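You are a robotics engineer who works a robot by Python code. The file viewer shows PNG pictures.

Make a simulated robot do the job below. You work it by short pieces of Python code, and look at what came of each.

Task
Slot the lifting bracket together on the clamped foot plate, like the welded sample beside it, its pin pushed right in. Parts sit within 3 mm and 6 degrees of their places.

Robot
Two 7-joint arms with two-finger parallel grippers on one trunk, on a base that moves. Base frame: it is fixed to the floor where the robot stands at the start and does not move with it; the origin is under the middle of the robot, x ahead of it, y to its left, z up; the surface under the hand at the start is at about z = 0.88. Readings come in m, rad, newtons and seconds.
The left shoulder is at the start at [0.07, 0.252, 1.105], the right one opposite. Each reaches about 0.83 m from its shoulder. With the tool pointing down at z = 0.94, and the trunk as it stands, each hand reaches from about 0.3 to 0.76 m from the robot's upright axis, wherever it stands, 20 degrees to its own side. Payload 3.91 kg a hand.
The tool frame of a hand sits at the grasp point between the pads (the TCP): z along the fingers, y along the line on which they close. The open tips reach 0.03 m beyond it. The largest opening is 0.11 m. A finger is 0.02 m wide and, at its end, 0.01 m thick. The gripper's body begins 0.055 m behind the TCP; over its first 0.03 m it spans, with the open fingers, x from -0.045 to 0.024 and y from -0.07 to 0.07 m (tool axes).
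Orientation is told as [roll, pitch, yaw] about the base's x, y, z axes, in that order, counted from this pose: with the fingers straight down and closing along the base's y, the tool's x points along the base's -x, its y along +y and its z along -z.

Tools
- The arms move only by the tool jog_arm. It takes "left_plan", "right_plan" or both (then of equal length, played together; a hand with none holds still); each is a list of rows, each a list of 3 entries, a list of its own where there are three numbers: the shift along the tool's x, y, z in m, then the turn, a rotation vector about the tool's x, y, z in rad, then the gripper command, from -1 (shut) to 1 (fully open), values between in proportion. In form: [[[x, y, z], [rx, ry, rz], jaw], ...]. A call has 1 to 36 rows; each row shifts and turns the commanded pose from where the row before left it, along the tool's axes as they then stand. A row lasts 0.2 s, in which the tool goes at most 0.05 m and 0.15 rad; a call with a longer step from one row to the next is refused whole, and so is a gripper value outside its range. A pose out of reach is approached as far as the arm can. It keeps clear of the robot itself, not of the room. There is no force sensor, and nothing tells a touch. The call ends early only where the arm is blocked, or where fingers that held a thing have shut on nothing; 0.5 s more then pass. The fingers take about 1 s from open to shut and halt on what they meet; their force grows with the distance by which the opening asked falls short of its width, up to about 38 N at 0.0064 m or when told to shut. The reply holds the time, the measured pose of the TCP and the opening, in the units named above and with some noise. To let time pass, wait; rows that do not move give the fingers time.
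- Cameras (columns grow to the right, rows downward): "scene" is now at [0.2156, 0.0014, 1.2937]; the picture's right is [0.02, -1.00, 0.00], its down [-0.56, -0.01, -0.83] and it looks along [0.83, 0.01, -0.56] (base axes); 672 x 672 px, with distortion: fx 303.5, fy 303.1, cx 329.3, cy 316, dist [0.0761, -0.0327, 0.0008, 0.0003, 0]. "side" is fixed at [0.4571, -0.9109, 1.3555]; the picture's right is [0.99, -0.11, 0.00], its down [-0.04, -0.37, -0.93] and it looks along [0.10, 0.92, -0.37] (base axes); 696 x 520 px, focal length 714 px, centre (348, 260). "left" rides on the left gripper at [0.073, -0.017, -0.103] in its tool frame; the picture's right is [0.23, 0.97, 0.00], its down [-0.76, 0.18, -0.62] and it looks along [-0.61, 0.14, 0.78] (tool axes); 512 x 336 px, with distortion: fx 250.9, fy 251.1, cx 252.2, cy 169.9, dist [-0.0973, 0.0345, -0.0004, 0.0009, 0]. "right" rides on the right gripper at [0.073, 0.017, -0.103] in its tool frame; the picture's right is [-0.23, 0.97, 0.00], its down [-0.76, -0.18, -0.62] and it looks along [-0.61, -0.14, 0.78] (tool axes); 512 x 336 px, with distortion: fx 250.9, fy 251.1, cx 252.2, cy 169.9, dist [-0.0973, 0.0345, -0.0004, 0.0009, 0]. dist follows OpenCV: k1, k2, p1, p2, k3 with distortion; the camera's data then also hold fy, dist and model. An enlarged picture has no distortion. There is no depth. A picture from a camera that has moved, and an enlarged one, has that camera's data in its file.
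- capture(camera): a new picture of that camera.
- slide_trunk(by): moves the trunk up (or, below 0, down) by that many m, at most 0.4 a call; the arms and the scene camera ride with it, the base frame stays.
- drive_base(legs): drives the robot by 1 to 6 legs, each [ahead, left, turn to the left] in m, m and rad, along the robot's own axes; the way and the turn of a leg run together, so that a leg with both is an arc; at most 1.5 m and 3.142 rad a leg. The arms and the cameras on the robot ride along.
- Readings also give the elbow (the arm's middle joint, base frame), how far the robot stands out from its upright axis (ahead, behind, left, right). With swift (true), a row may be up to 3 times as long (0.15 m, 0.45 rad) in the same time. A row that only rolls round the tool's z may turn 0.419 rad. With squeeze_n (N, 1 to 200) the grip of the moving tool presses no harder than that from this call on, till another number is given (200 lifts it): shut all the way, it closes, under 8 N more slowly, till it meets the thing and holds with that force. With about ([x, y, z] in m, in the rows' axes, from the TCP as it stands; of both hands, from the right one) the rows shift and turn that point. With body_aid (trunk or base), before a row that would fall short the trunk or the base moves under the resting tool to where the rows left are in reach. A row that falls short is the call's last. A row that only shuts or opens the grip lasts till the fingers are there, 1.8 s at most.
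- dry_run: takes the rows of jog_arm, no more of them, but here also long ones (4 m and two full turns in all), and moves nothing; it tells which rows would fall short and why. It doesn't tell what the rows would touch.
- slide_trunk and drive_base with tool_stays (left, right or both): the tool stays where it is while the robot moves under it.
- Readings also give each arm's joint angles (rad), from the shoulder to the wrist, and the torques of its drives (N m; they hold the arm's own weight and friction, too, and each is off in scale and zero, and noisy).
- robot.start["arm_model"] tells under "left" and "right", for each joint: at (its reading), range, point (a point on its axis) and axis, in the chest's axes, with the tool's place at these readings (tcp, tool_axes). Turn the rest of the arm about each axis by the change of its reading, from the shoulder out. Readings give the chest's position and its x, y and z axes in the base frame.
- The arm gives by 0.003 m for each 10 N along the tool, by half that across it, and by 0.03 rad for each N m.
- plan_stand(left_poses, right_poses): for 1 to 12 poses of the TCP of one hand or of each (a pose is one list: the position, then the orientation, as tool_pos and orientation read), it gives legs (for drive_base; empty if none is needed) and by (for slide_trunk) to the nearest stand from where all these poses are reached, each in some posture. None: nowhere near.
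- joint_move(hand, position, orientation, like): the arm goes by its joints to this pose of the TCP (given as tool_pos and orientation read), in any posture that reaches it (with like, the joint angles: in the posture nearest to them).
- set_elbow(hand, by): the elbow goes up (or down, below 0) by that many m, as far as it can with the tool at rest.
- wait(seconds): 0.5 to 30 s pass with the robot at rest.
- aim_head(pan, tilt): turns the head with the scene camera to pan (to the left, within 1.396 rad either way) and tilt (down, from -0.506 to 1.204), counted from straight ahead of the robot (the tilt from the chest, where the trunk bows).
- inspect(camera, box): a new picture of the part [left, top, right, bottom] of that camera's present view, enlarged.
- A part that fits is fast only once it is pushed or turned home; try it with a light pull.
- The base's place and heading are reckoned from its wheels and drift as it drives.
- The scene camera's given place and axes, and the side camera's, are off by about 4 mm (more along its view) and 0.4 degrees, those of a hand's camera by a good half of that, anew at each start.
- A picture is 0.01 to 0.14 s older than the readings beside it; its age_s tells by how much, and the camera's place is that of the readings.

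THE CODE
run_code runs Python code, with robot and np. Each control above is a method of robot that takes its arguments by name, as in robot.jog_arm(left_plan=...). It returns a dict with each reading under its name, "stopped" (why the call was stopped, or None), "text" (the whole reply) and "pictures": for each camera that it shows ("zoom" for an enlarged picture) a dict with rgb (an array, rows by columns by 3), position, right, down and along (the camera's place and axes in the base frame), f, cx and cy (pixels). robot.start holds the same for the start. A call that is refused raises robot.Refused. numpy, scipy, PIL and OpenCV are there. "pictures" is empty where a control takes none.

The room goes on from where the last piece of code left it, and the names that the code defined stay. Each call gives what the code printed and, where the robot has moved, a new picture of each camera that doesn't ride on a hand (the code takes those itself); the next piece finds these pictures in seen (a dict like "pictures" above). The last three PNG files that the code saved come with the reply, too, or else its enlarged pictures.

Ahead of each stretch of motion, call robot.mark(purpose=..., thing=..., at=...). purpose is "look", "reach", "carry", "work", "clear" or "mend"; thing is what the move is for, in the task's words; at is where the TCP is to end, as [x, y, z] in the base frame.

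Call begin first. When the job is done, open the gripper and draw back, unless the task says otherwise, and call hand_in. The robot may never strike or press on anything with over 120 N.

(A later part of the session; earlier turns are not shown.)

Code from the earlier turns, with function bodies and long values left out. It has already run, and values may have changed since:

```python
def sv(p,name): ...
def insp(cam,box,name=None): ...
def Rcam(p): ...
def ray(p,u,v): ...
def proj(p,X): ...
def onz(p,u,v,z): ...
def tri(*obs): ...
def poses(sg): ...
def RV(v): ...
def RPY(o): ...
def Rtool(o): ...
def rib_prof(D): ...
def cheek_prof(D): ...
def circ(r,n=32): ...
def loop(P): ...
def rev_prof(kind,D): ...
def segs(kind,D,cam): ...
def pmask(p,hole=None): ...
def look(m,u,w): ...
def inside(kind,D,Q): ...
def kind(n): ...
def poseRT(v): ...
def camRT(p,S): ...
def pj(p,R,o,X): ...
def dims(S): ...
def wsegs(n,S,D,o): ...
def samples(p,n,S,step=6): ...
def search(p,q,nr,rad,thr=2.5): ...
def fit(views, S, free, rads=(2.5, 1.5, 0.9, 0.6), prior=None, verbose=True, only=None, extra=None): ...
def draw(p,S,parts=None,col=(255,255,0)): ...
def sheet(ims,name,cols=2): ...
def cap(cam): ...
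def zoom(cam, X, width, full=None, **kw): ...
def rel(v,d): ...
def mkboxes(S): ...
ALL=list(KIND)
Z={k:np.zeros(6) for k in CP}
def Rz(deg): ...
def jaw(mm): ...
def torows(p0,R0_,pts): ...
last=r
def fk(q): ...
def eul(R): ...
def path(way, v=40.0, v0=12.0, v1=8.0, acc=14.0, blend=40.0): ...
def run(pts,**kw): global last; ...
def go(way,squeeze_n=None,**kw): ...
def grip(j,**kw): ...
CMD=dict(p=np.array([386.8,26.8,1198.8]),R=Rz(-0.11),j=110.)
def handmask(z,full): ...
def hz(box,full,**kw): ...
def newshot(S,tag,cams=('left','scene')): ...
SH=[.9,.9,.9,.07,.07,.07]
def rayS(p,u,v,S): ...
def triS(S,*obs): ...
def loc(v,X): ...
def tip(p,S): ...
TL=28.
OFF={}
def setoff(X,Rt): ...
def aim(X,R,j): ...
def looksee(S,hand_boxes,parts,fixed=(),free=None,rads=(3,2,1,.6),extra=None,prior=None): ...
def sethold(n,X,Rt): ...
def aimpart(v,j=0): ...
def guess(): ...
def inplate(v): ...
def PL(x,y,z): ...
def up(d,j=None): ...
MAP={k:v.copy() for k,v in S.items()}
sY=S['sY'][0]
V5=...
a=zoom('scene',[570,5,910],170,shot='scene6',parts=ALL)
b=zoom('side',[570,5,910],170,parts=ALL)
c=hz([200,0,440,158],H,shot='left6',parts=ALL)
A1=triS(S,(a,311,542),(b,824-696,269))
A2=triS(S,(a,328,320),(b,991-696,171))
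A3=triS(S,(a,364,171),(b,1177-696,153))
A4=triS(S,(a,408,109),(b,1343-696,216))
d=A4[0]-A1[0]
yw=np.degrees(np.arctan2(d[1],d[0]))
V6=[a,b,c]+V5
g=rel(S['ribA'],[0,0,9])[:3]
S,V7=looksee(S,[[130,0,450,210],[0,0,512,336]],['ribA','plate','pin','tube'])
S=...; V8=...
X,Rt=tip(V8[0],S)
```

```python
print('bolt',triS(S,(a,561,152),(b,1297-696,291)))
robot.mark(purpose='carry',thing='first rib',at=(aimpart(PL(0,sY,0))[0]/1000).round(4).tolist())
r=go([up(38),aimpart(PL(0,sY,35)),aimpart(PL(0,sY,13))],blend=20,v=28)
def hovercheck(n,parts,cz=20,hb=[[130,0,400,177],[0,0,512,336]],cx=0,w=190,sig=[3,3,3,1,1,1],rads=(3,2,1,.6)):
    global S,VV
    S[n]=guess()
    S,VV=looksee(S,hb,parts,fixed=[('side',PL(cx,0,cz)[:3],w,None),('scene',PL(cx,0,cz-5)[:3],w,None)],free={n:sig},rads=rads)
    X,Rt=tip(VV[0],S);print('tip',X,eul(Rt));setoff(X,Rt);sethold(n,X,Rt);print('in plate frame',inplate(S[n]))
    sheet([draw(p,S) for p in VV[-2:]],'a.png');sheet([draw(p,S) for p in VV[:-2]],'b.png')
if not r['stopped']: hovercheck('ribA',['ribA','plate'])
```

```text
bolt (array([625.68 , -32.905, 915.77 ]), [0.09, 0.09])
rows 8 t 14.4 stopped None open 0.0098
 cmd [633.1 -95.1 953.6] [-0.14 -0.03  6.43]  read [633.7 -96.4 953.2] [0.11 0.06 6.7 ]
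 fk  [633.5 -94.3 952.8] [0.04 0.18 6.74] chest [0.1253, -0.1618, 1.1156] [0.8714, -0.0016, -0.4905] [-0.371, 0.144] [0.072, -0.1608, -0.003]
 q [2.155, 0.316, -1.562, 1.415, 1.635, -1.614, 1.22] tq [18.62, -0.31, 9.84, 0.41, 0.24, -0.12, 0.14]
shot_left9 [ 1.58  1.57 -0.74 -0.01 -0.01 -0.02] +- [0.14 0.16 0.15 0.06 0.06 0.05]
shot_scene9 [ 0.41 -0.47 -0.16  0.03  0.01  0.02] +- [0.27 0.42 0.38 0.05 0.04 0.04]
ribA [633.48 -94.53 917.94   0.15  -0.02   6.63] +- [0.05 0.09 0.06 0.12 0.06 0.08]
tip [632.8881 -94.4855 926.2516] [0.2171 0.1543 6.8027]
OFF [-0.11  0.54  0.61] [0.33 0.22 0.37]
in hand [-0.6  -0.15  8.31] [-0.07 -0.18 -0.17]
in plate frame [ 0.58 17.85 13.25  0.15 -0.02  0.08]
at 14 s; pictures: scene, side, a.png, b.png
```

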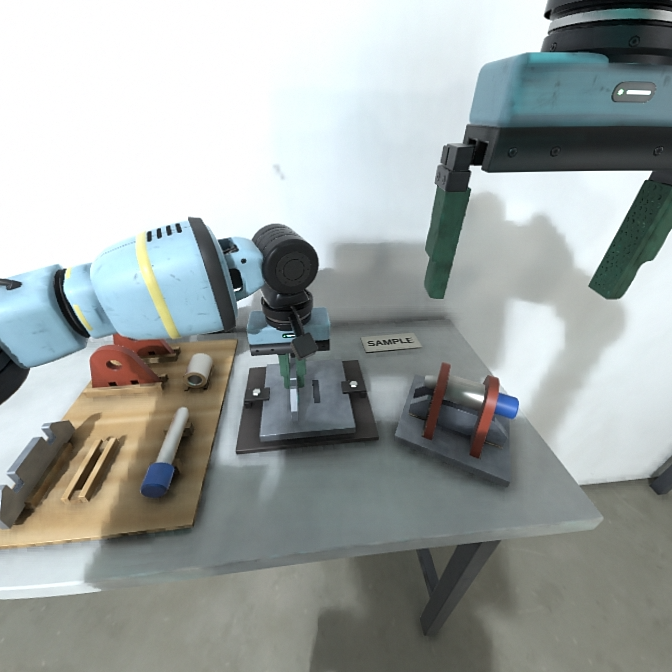

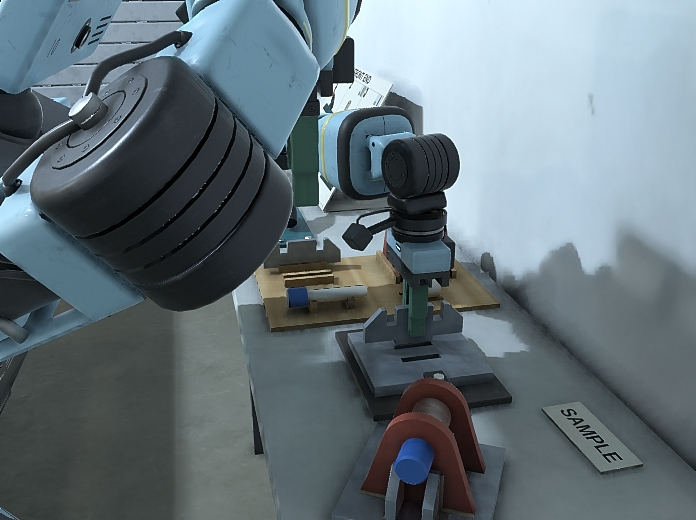

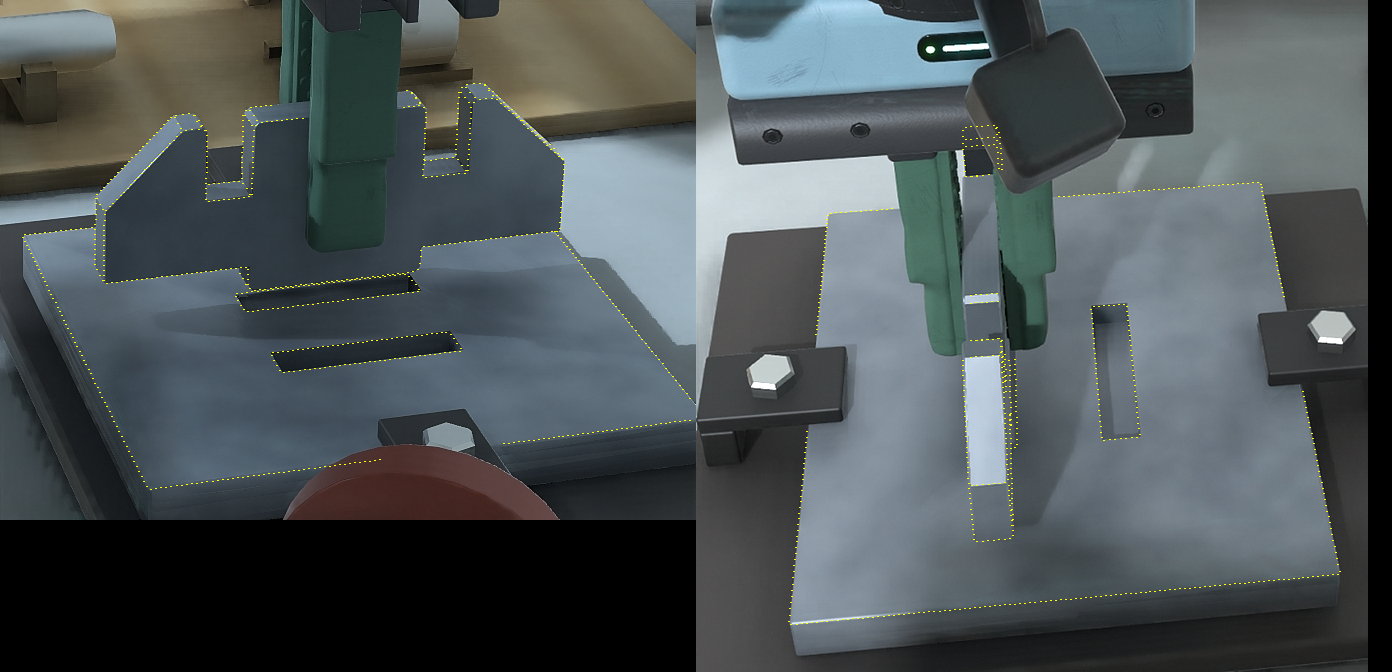

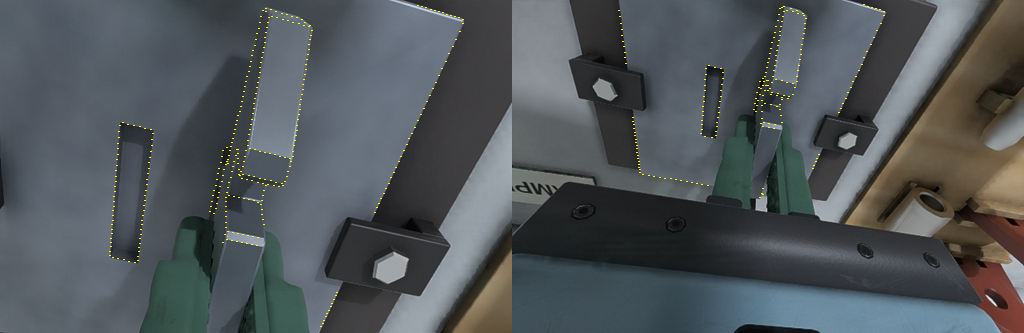

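```python
def nudge(n,tgt):
    e=np.array(tgt,float)-inplate(S[n])[:3];return (CMD['p']+poseRT(S['plate'])[0]@e,CMD['R'],CMD['j'])
r=run([nudge('ribA',[0,sY,9.3])])
hovercheck('ribA',['ribA','plate'],rads=(1.5,1,.6))
```

```text
rows 1 t 15.1 stopped None open 0.0098
 cmd [632.6 -96.1 949.7] [-0.14 -0.03  6.43]  read [632.5 -97.7 950.8] [0.23 0.06 6.65]
 fk  [633.1 -95.9 949. ] [0.15 0.14 6.71] chest [0.1254, -0.1618, 1.1156] [0.8714, -0.0016, -0.4906] [-0.371, 0.144] [0.072, -0.1609, -0.003]
 q [2.15, 0.312, -1.566, 1.415, 1.63, -1.609, 1.223] tq [17.57, -0.71, 9.62, -0.19, 0.12, 0.01, 0.1]
shot_left10 [ 0.18  0.7   0.99 -0.    0.01  0.01] +- [0.14 0.16 0.15 0.06 0.06 0.05]
shot_scene10 [ 0.44 -0.38 -0.07  0.02  0.    0.01] +- [0.27 0.42 0.38 0.05 0.04 0.04]
ribA [633.09 -96.3  914.09   0.09   0.02   6.66] +- [0.05 0.09 0.06 0.12 0.06 0.08]
tip [632.5402 -96.3048 922.3085] [0.1399 0.1942 6.7503]
OFF [ 0.03 -0.28  0.62] [0.25 0.25 0.32]
in hand [-0.58 -0.08  8.22] [-0.05 -0.18 -0.09]
in plate frame [-0.   16.13  9.39  0.09  0.02  0.11]
at 15 s; pictures: scene, side, a.png, b.png
```

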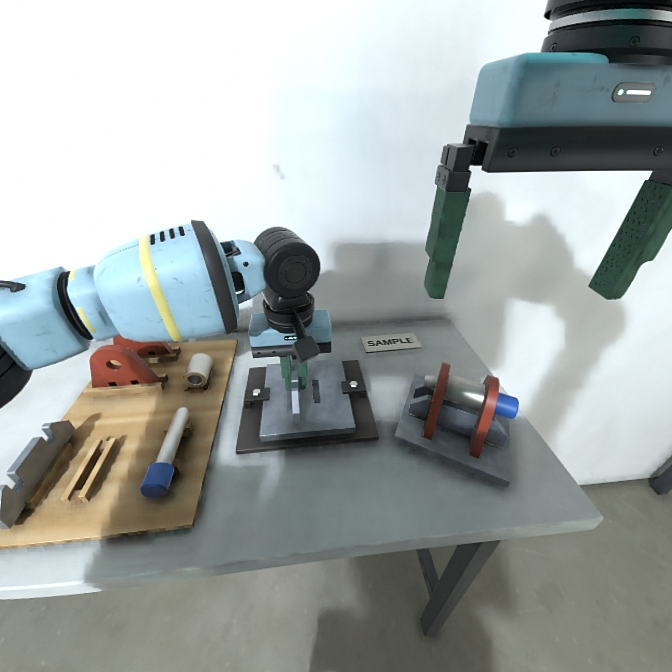

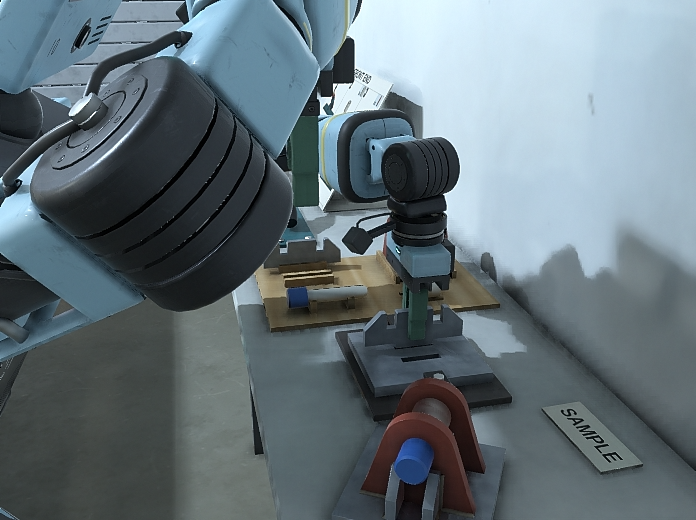

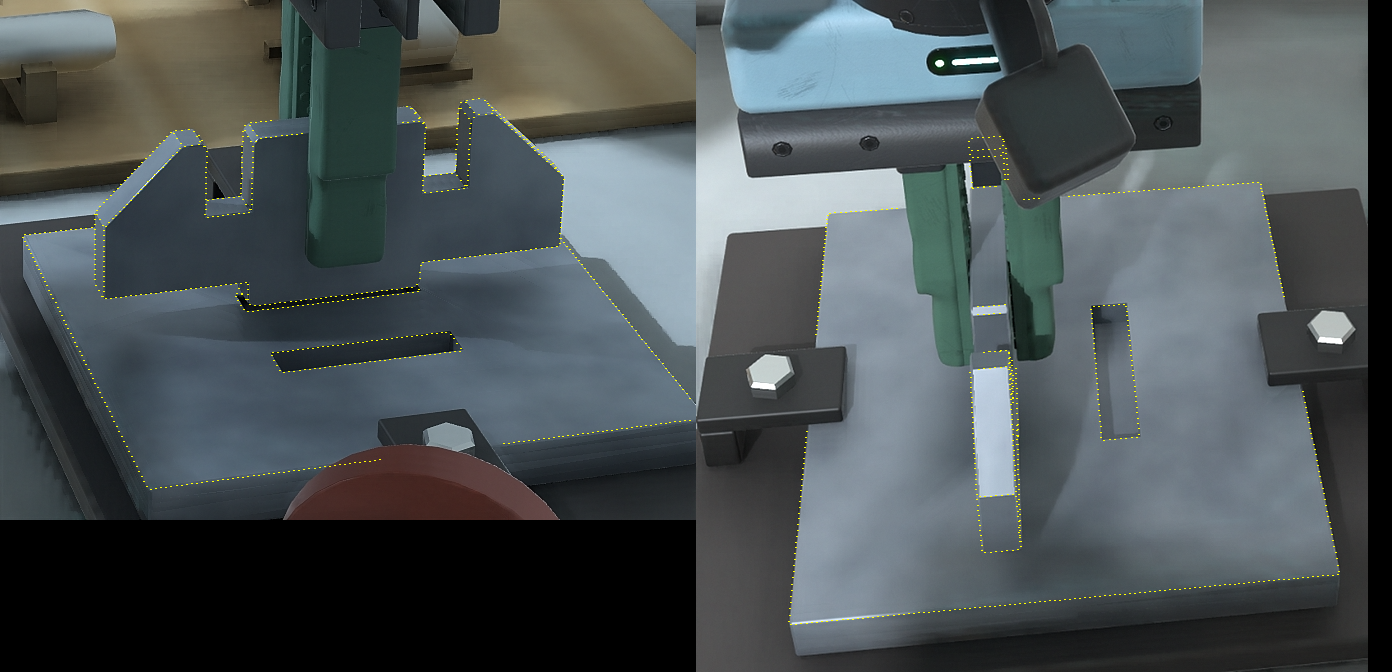

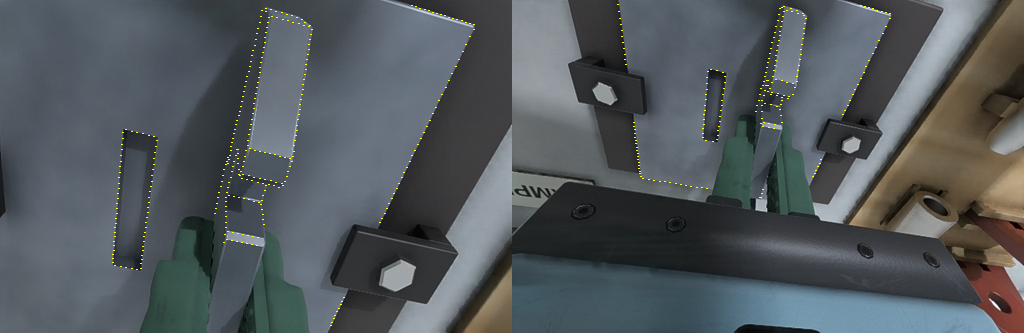

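```python
r=run([nudge('ribA',[0,sY-.2,8.4]),nudge('ribA',[0,sY-.2,6.5]),nudge('ribA',[0,sY-.2,4])])
hovercheck('ribA',['ribA','plate'],rads=(4,3,1.5,1,.6))
```

```text
rows 3 t 16.0 stopped None open 0.0098
 cmd [632.5 -95.5 944.3] [-0.14 -0.03  6.43]  read [634.9 -96.5 944.2] [0.23 0.06 6.65]
 fk  [633.7 -95.6 941.9] [0.2  0.17 6.66] chest [0.126, -0.1607, 1.1156] [0.872, -0.0016, -0.4894] [-0.371, 0.144] [0.072, -0.1608, -0.003]
 q [2.147, 0.312, -1.583, 1.414, 1.63, -1.592, 1.22] tq [17.61, -1.05, 10.06, -0.21, 0.07, 0.04, 0.11]
shot_left11 [ 1.23  0.52 -0.13 -0.    0.01 -0.06] +- [0.15 0.16 0.14 0.06 0.06 0.05]
shot_scene11 [ 0.34 -0.43 -0.15  0.03  0.    0.01] +- [0.28 0.42 0.39 0.05 0.04 0.04]
ribA [633.59 -95.78 908.13   0.1    0.07   6.71] +- [0.05 0.09 0.06 0.12 0.07 0.08]
tip [633.0979 -95.7639 916.4927] [0.1972 0.1242 6.814 ]
OFF [ 0.63 -0.38  0.19] [0.32 0.19 0.38]
in hand [-0.5  -0.1   8.37] [-0.09 -0.05 -0.1 ]
in plate frame [ 0.55 16.6   3.43  0.1   0.07  0.16]
at 16 s; pictures: scene, side, a.png, b.png
```

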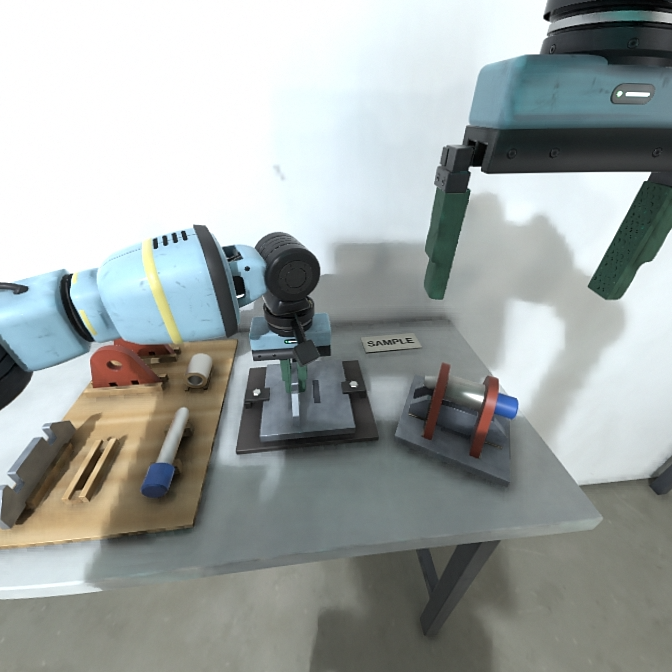

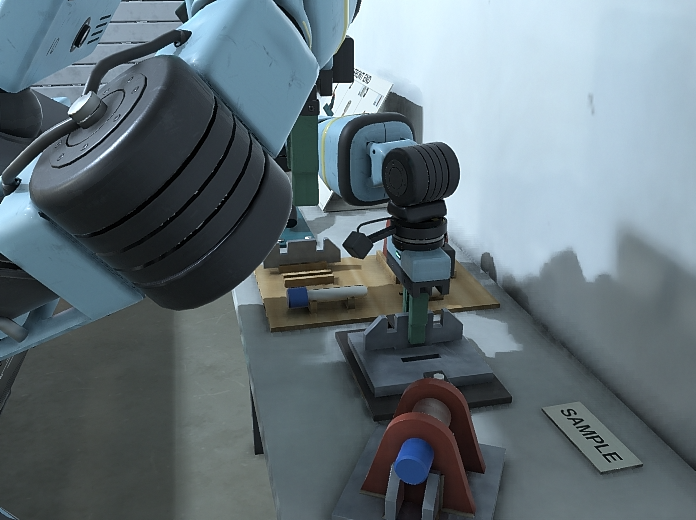

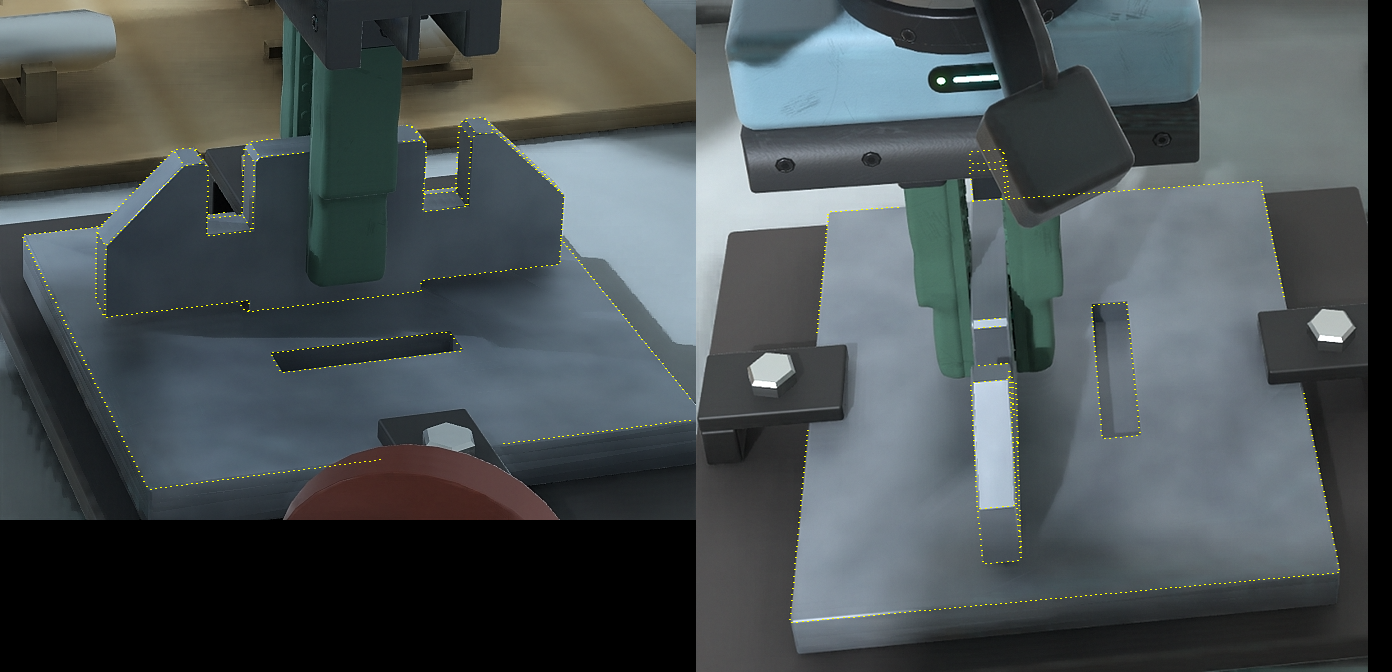

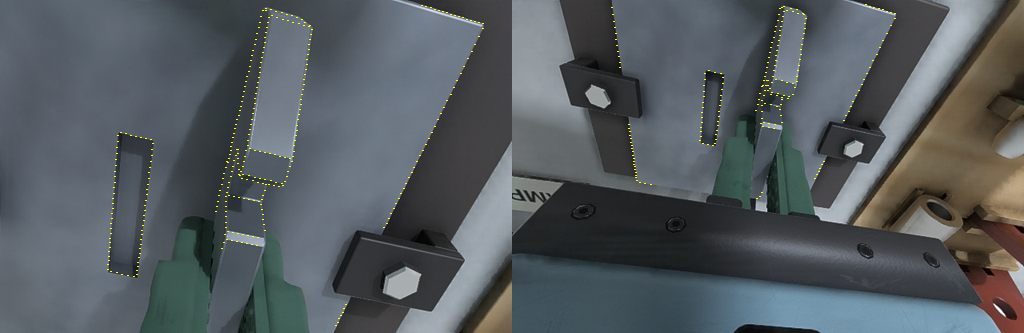

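```python
r=run([nudge('ribA',[0.1,sY-.1,1]),nudge('ribA',[0.1,sY-.1,-1])])
hovercheck('ribA',['ribA','plate'],rads=(2,1.5,1,.6))
```

```text
rows 2 t 16.6 stopped None open 0.0098
 cmd [632.1 -95.3 939.9] [-0.14 -0.03  6.43]  read [632.8 -97.2 942. ] [0.11 0.06 6.65]
 fk  [633.9 -95.  938.5] [0.13 0.22 6.84] chest [0.1261, -0.1607, 1.1156] [0.872, -0.0016, -0.4895] [-0.371, 0.144] [0.072, -0.1608, -0.003]
 q [2.14, 0.314, -1.583, 1.415, 1.625, -1.588, 1.222] tq [17.48, 0.01, 9.47, 0.24, 0.02, 0.13, 0.15]
shot_left12 [ 1.15  0.73  0.6   0.03  0.01 -0.05] +- [0.15 0.16 0.14 0.06 0.06 0.05]
shot_scene12 [ 0.35 -0.29 -0.11  0.02  0.01  0.  ] +- [0.28 0.43 0.39 0.05 0.04 0.04]
ribA [633.6  -95.79 905.25   0.01   0.07   6.69] +- [0.05 0.1  0.07 0.13 0.07 0.08]
tip [633.0892 -95.7098 913.5611] [0.072  0.1504 6.8396]
OFF [ 1.1  -0.46  1.69] [0.19 0.2  0.41]
in hand [-0.52 -0.15  8.31] [-0.07 -0.08 -0.15]
in plate frame [ 0.56 16.58  0.55  0.01  0.07  0.13]
at 17 s; pictures: scene, side, a.png, b.png
```

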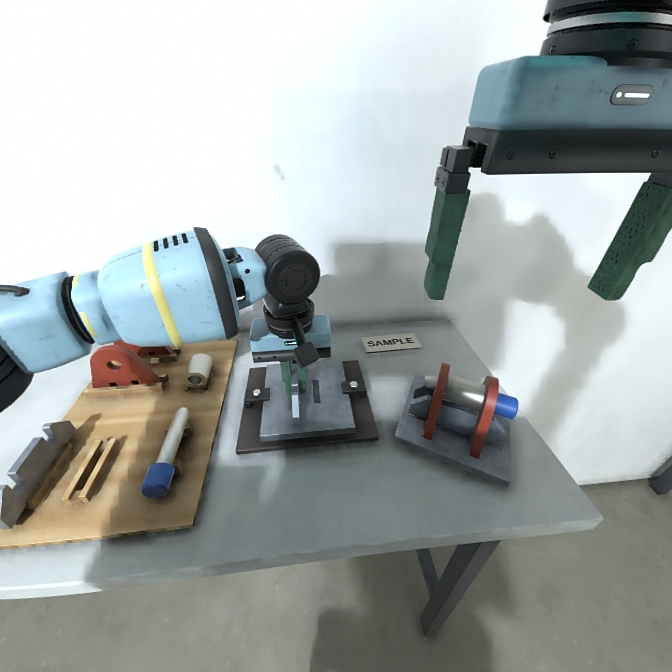

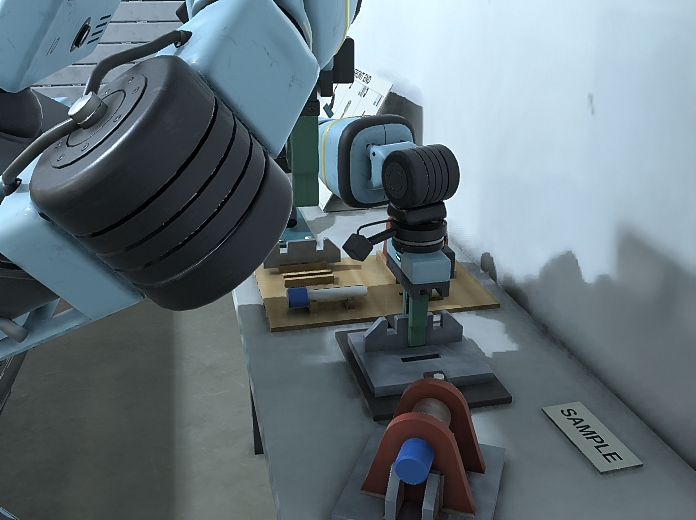

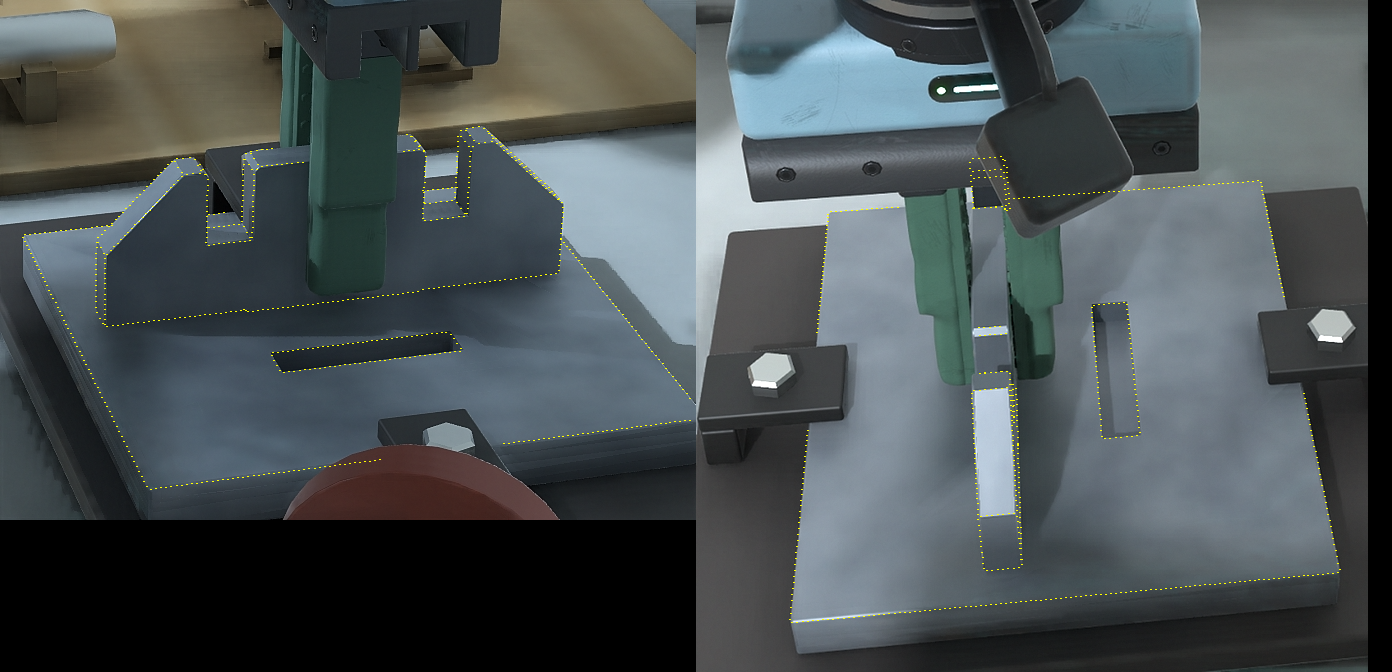

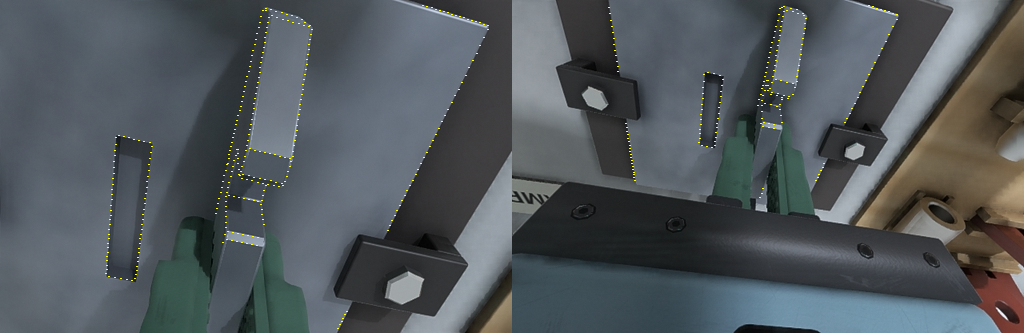

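```python
def neutral(p=(0.1,0,0)): OFF['p']=np.array(p,float);OFF['R']=RV(np.radians([.18,.12,.28]))
def at(w): return (w[0]/1000).round(4).tolist()
robot.mark(purpose='clear',thing='first rib',at=at(up(60)))
grip(26)
neutral()
g=rel(S['ribB'],[0,0,11])[:3]
robot.mark(purpose='reach',thing='second rib',at=at(aim(g,Rz(6.62),0)))
r=go([up(72),aim(g+[0,0,72],Rz(6.62),32),aim(g,Rz(6.62),28)],blend=28)
S,VV=looksee(S,[[130,0,450,210],[0,0,512,336]],['ribB','pin'])
X,Rt=tip(VV[0],S);print('tip',X,eul(Rt),loc(S['ribB'],X));setoff(X,Rt)
sheet([draw(p,S) for p in VV],'a.png')
```

```text
rows 1 t 17.2 stopped None open 0.0257
 cmd [632.1 -95.3 939.9] [-0.14 -0.03  6.43]  read [633.8 -96.4 939.6] [0.06 0.11 6.36]
 fk  [634.  -95.4 938.2] [0.01 0.19 6.2 ] chest [0.126, -0.1608, 1.1156] [0.8721, -0.0016, -0.4894] [-0.371, 0.144] [0.072, -0.1609, -0.003]
 q [2.138, 0.314, -1.581, 1.415, 1.623, -1.587, 1.211] tq [16.02, -0.93, 8.14, 0.27, 0.17, -0.06, 0.1]
rows 15 t 20.6 stopped None open 0.0289
 cmd [505.9 219.7 936.2] [-0.19 -0.1   6.34]  read [507.3 218.9 936. ] [-0.06 -0.06  6.02]
 fk  [507.5 219.1 933.7] [-0.14  0.1   6.04] chest [0.126, -0.1607, 1.116] [0.8723, -0.0016, -0.489] [-0.371, 0.144] [0.072, -0.1608, -0.003]
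 q [2.096, 1.304, -1.525, 2.042, 1.602, -1.62, 0.846] tq [8.31, -0.34, 8.2, 0.72, 0.13, 0.0, 0.21]
shot_left13 [ 1.24 -0.08  0.3  -0.   -0.03  0.01] +- [0.15 0.15 0.24 0.06 0.06 0.05]
tip [506.7816 218.1305 908.524 ] [-0.1199 -0.0218  6.2172] [ 0.5877 -1.6495 11.3331]
OFF [ 0.86 -1.51  0.33] [ 0.06  0.08 -0.12]
at 21 s; pictures: scene, side, a.png
```

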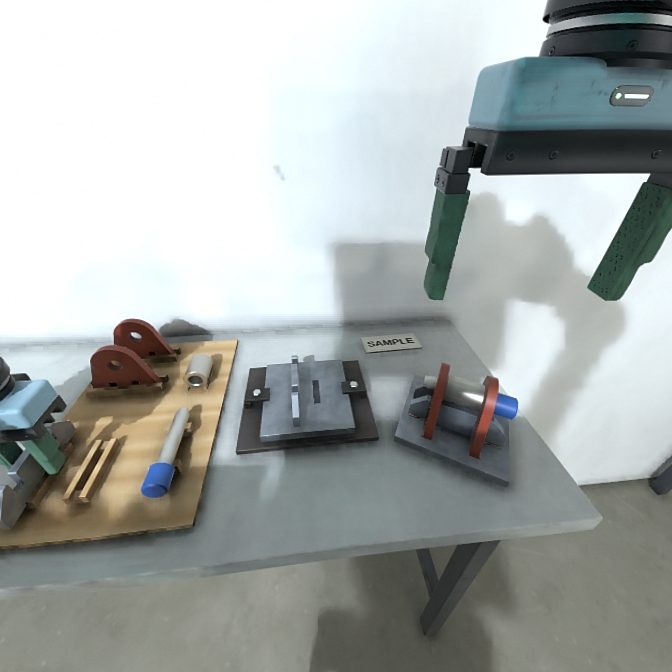

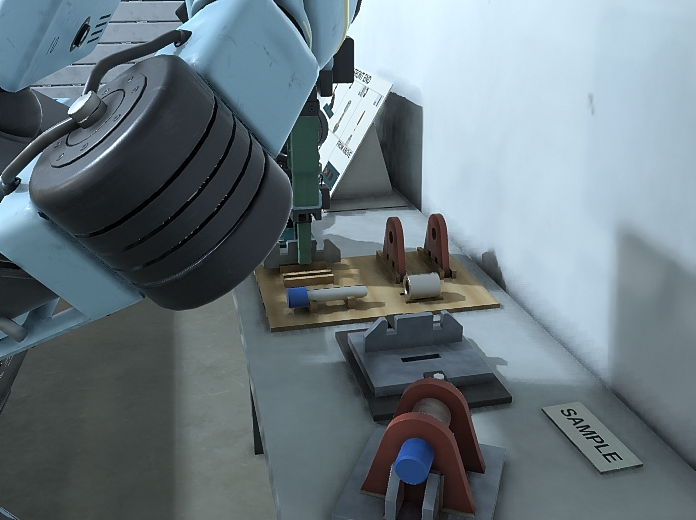

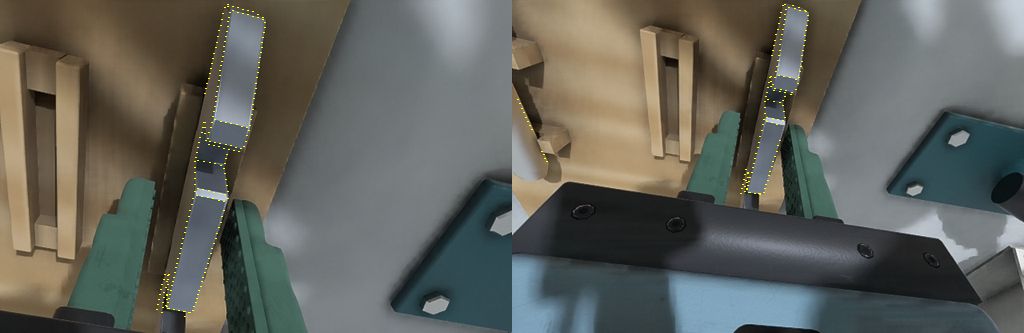

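```python
q=CMD['p']+np.array([-0.5,1.25,0]);Q=RV([0,0,np.radians(.3)])@CMD['R']
run([(q,Q,16),(q,Q,0),(q,Q,0)])
S,VV=looksee(S,[[130,0,450,210],[0,0,512,336]],['ribB','pin'])
X,Rt=tip(VV[0],S);print('tip',X,eul(Rt),loc(S['ribB'],X));setoff(X,Rt);sethold('ribB',X,Rt)
if 0.008<last['left_gripper_width']<0.011:
    neutral((0.2,0,0.4))
    robot.mark(purpose='carry',thing='second rib',at=at(aimpart(PL(0,-sY,0))))
    r=go([up(52),aimpart(PL(-8,45,62)),aimpart(PL(0.3,-sY,62)),aimpart(PL(0.3,-sY,11))],blend=20,v=32)
    if not r['stopped']:
        hovercheck('ribB',['ribA','ribB','plate'])
        S=fit(VV,S,{'ribA':[1,1,1,1,1,1]},rads=(1,.6));print(inplate(S['ribA']))
```

```text
rows 3 t 21.4 stopped None open 0.0099
 cmd [505.4 221.  936.2] [-0.19 -0.1   6.64]  read [506.1 219.1 936.2] [-0.23  0.    6.53]
 fk  [506.  221.1 933.3] [-0.15  0.16  6.67] chest [0.1259, -0.1608, 1.116] [0.8723, -0.0016, -0.4889] [-0.371, 0.144] [0.072, -0.1609, -0.003]
 q [2.094, 1.311, -1.524, 2.044, 1.602, -1.62, 0.852] tq [8.24, -0.22, 8.2, 0.51, -0.06, -0.06, 0.13]
shot_left14 [ 2.23  0.3  -0.01  0.03 -0.03  0.01] +- [0.15 0.15 0.25 0.06 0.06 0.06]
tip [505.595  219.5005 908.5474] [-0.2053 -0.0675  6.6846] [-0.4315 -0.1508 11.352 ]
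OFF [ 0.14 -1.36  0.35] [-0.02  0.03  0.04]
in hand [-0.42  0.23 11.35] [ 0.38  0.07 -0.01]
rows 17 t 25.3 stopped None open 0.0099
 cmd [ 636.5 -129.2  954.6] [-0.57 -0.17  6.28]  read [ 638.8 -130.2  955.4] [-0.57 -0.29  6.19]
 fk  [ 639.7 -129.   949.7] [-0.61  0.03  6.26] chest [0.1246, -0.1627, 1.1181] [0.8732, -0.0016, -0.4873] [-0.371, 0.144] [0.072, -0.1608, -0.003]
 q [2.154, 0.218, -1.571, 1.319, 1.637, -1.593, 1.213] tq [18.55, -0.1, 9.62, 0.27, 0.26, -0.14, 0.12]
shot_left15 [ 1.69  0.56  0.35 -0.07 -0.03 -0.01] +- [0.13 0.13 0.11 0.05 0.06 0.04]
shot_scene15 [ 0.49 -0.99 -0.04  0.06  0.01  0.05] +- [0.27 0.35 0.37 0.04 0.04 0.03]
ribB [ 639.92 -129.92  916.25   -0.58   -0.2     6.19] +- [0.05 0.08 0.06 0.11 0.06 0.08]
tip [ 639.3325 -129.9115  927.8034] [-0.6009 -0.2305  6.1717]
OFF [ 2.69 -0.48  1.15] [-0.02 -0.07 -0.11]
in hand [-0.54  0.05 11.56] [0.02 0.03 0.02]
in plate frame [  2.95 -18.05  11.55  -0.58  -0.2   -0.37]
ribA [633.68 -95.84 905.16  -0.     0.     6.55] +- [0.06 0.07 0.07 0.11 0.08 0.05]
[ 0.63 16.52  0.47 -0.    0.   -0.  ]
at 25 s; pictures: scene, side, a.png, b.png
```

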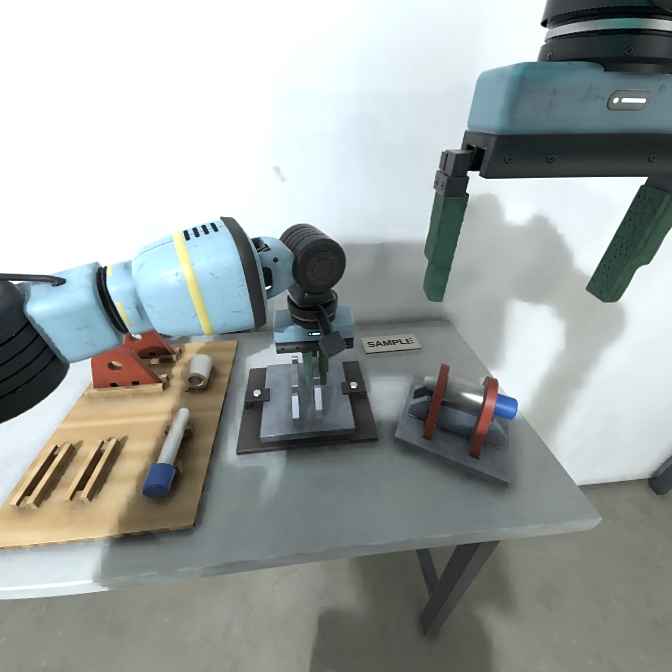

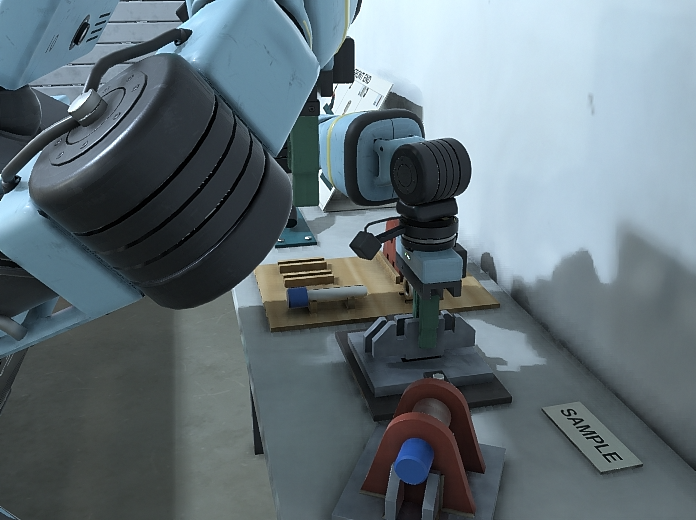

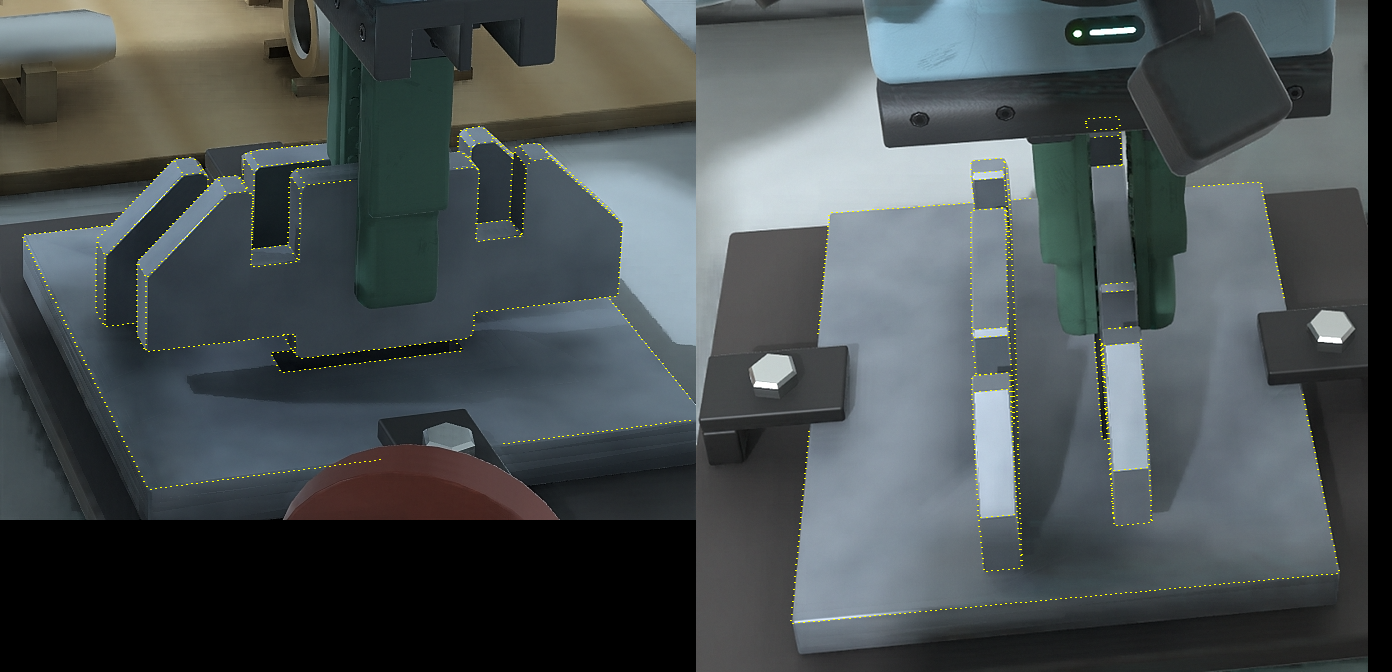

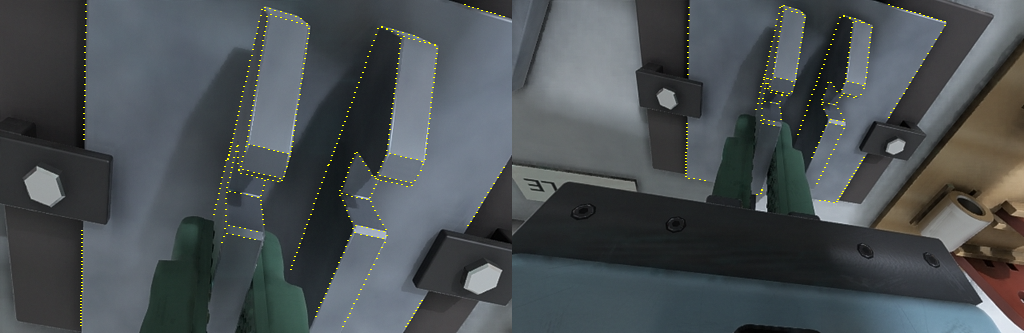

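```python
w=aimpart(PL(0.3,-sY-.15,9.5))
w=(w[0],Rtool(np.radians([-.08,-.05,6.5])),0)
r=run([w])
hovercheck('ribB',['ribA','ribB','plate'],rads=(2,1.5,1,.6))
```

```text
rows 1 t 25.7 stopped None open 0.0099
 cmd [ 633.9 -128.9  952.6] [-0.08 -0.05  6.5 ]  read [ 636.3 -130.   952.4] [-0.11 -0.29  6.7 ]
 fk  [ 636.6 -127.8  946.9] [-0.06 -0.05  6.69] chest [0.1245, -0.1627, 1.1181] [0.8732, -0.0016, -0.4873] [-0.371, 0.144] [0.072, -0.1608, -0.003]
 q [2.152, 0.222, -1.576, 1.335, 1.632, -1.595, 1.232] tq [18.25, -0.87, 9.48, -0.05, 0.13, -0.09, 0.17]
shot_left16 [ 1.42  0.67  0.89 -0.04 -0.02 -0.04] +- [0.13 0.13 0.11 0.05 0.06 0.05]
shot_scene16 [ 0.44 -0.82 -0.12  0.05  0.01  0.05] +- [0.28 0.34 0.37 0.04 0.04 0.03]
ribB [ 636.93 -128.84  913.07   -0.15   -0.27    6.66] +- [0.05 0.08 0.06 0.11 0.06 0.08]
tip [ 636.3711 -128.7908  924.5691] [-0.1069 -0.3032  6.7276]
OFF [ 2.27  0.14 -0.03] [ 0.   -0.25  0.23]
in hand [-0.49 -0.09 11.5 ] [-0.04  0.04 -0.07]
in plate frame [  0.09 -16.63   8.37  -0.15  -0.27   0.1 ]
at 26 s; pictures: scene, side, a.png, b.png
```

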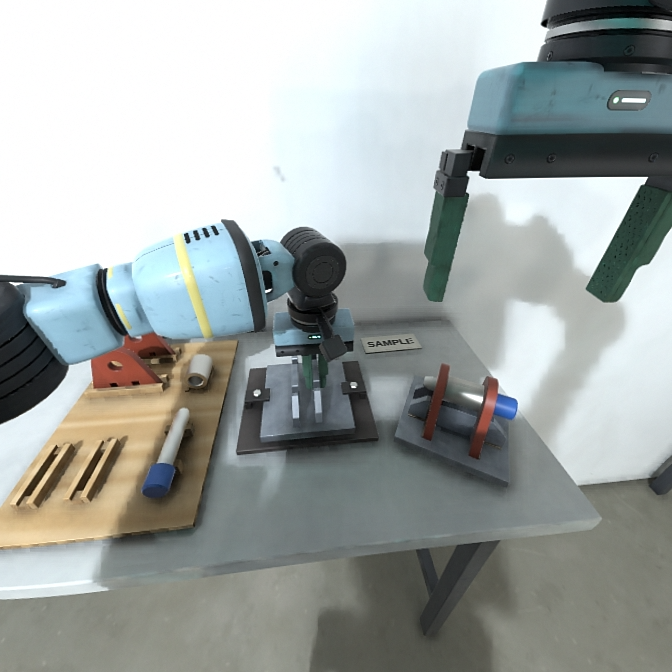

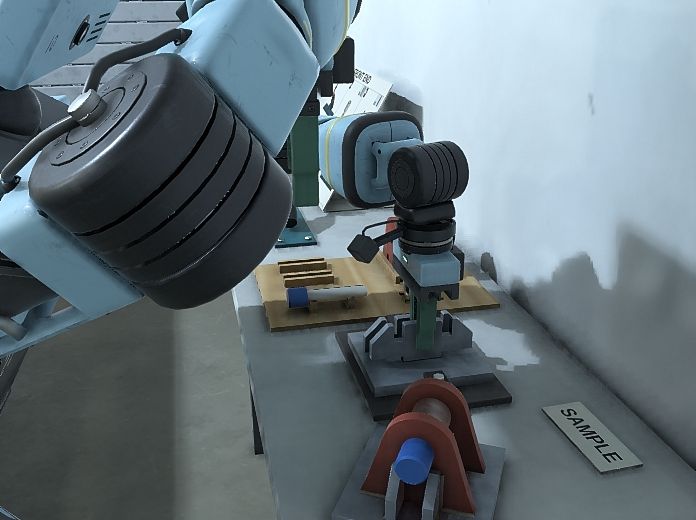

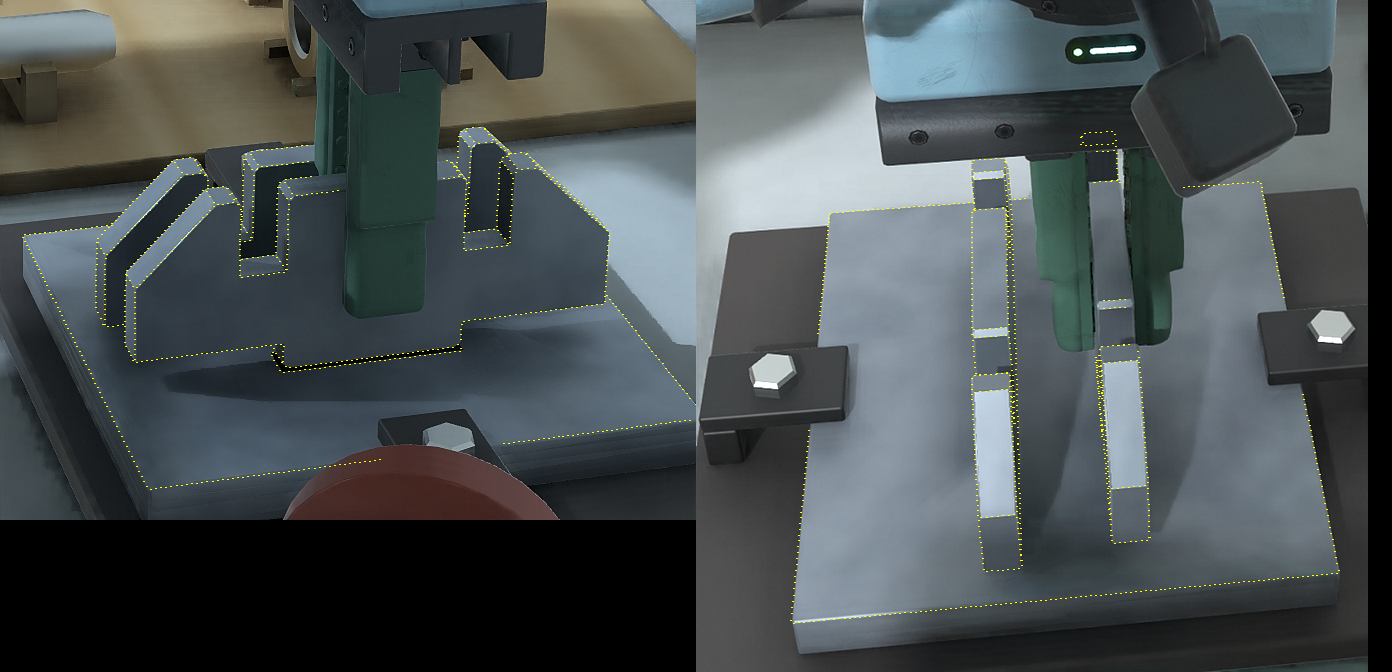

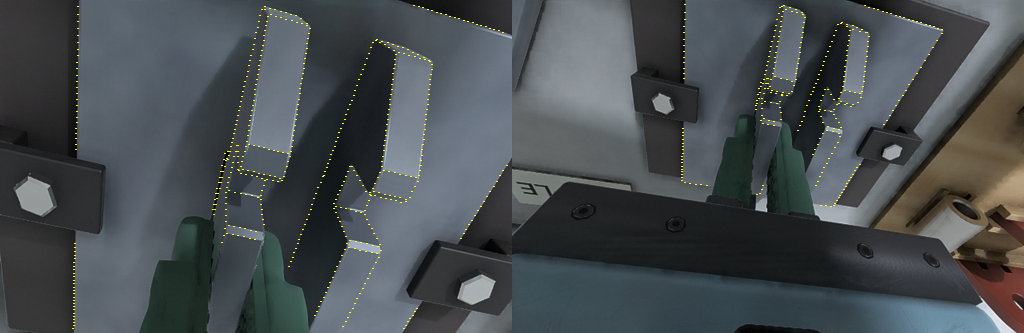

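```python
r=run([nudge('ribB',[0.3,-sY,7.6]),nudge('ribB',[0.3,-sY,5.5]),nudge('ribB',[0.3,-sY,2.5]),nudge('ribB',[0.3,-sY,-0.5])])
hovercheck('ribB',['ribA','ribB','plate'],rads=(3,2,1.5,1,.6))
```

```text
rows 4 t 27.0 stopped None open 0.0099
 cmd [ 634.2 -129.2  943.7] [-0.08 -0.05  6.5 ]  read [ 636.2 -130.1  944. ] [-0.11 -0.11  6.7 ]
 fk  [ 635.6 -128.5  939.3] [-0.14  0.22  6.59] chest [0.1248, -0.1628, 1.1181] [0.8731, -0.0016, -0.4875] [-0.371, 0.144] [0.0721, -0.1609, -0.003]
 q [2.138, 0.222, -1.578, 1.337, 1.625, -1.587, 1.232] tq [17.04, -0.68, 9.07, 0.85, 0.65, -0.51, 0.07]
shot_left17 [ 0.58  0.97  0.23 -0.02 -0.04 -0.03] +- [0.13 0.13 0.1  0.05 0.06 0.05]
shot_scene17 [ 0.41 -0.79 -0.18  0.05 -0.01  0.04] +- [0.29 0.35 0.38 0.04 0.04 0.03]
ribB [ 636.47 -129.15  905.31   -0.12   -0.1     6.66] +- [0.05 0.1  0.06 0.13 0.06 0.08]
tip [ 635.9246 -129.1734  916.7837] [-0.1852 -0.0627  6.6933]
OFF [1.69 0.1  1.05] [-0.1  -0.02  0.19]
in hand [-0.54 -0.01 11.47] [ 0.07 -0.04 -0.03]
in plate frame [ -0.39 -16.89   0.62  -0.12  -0.1    0.1 ]
at 27 s; pictures: scene, side, a.png, b.png
```

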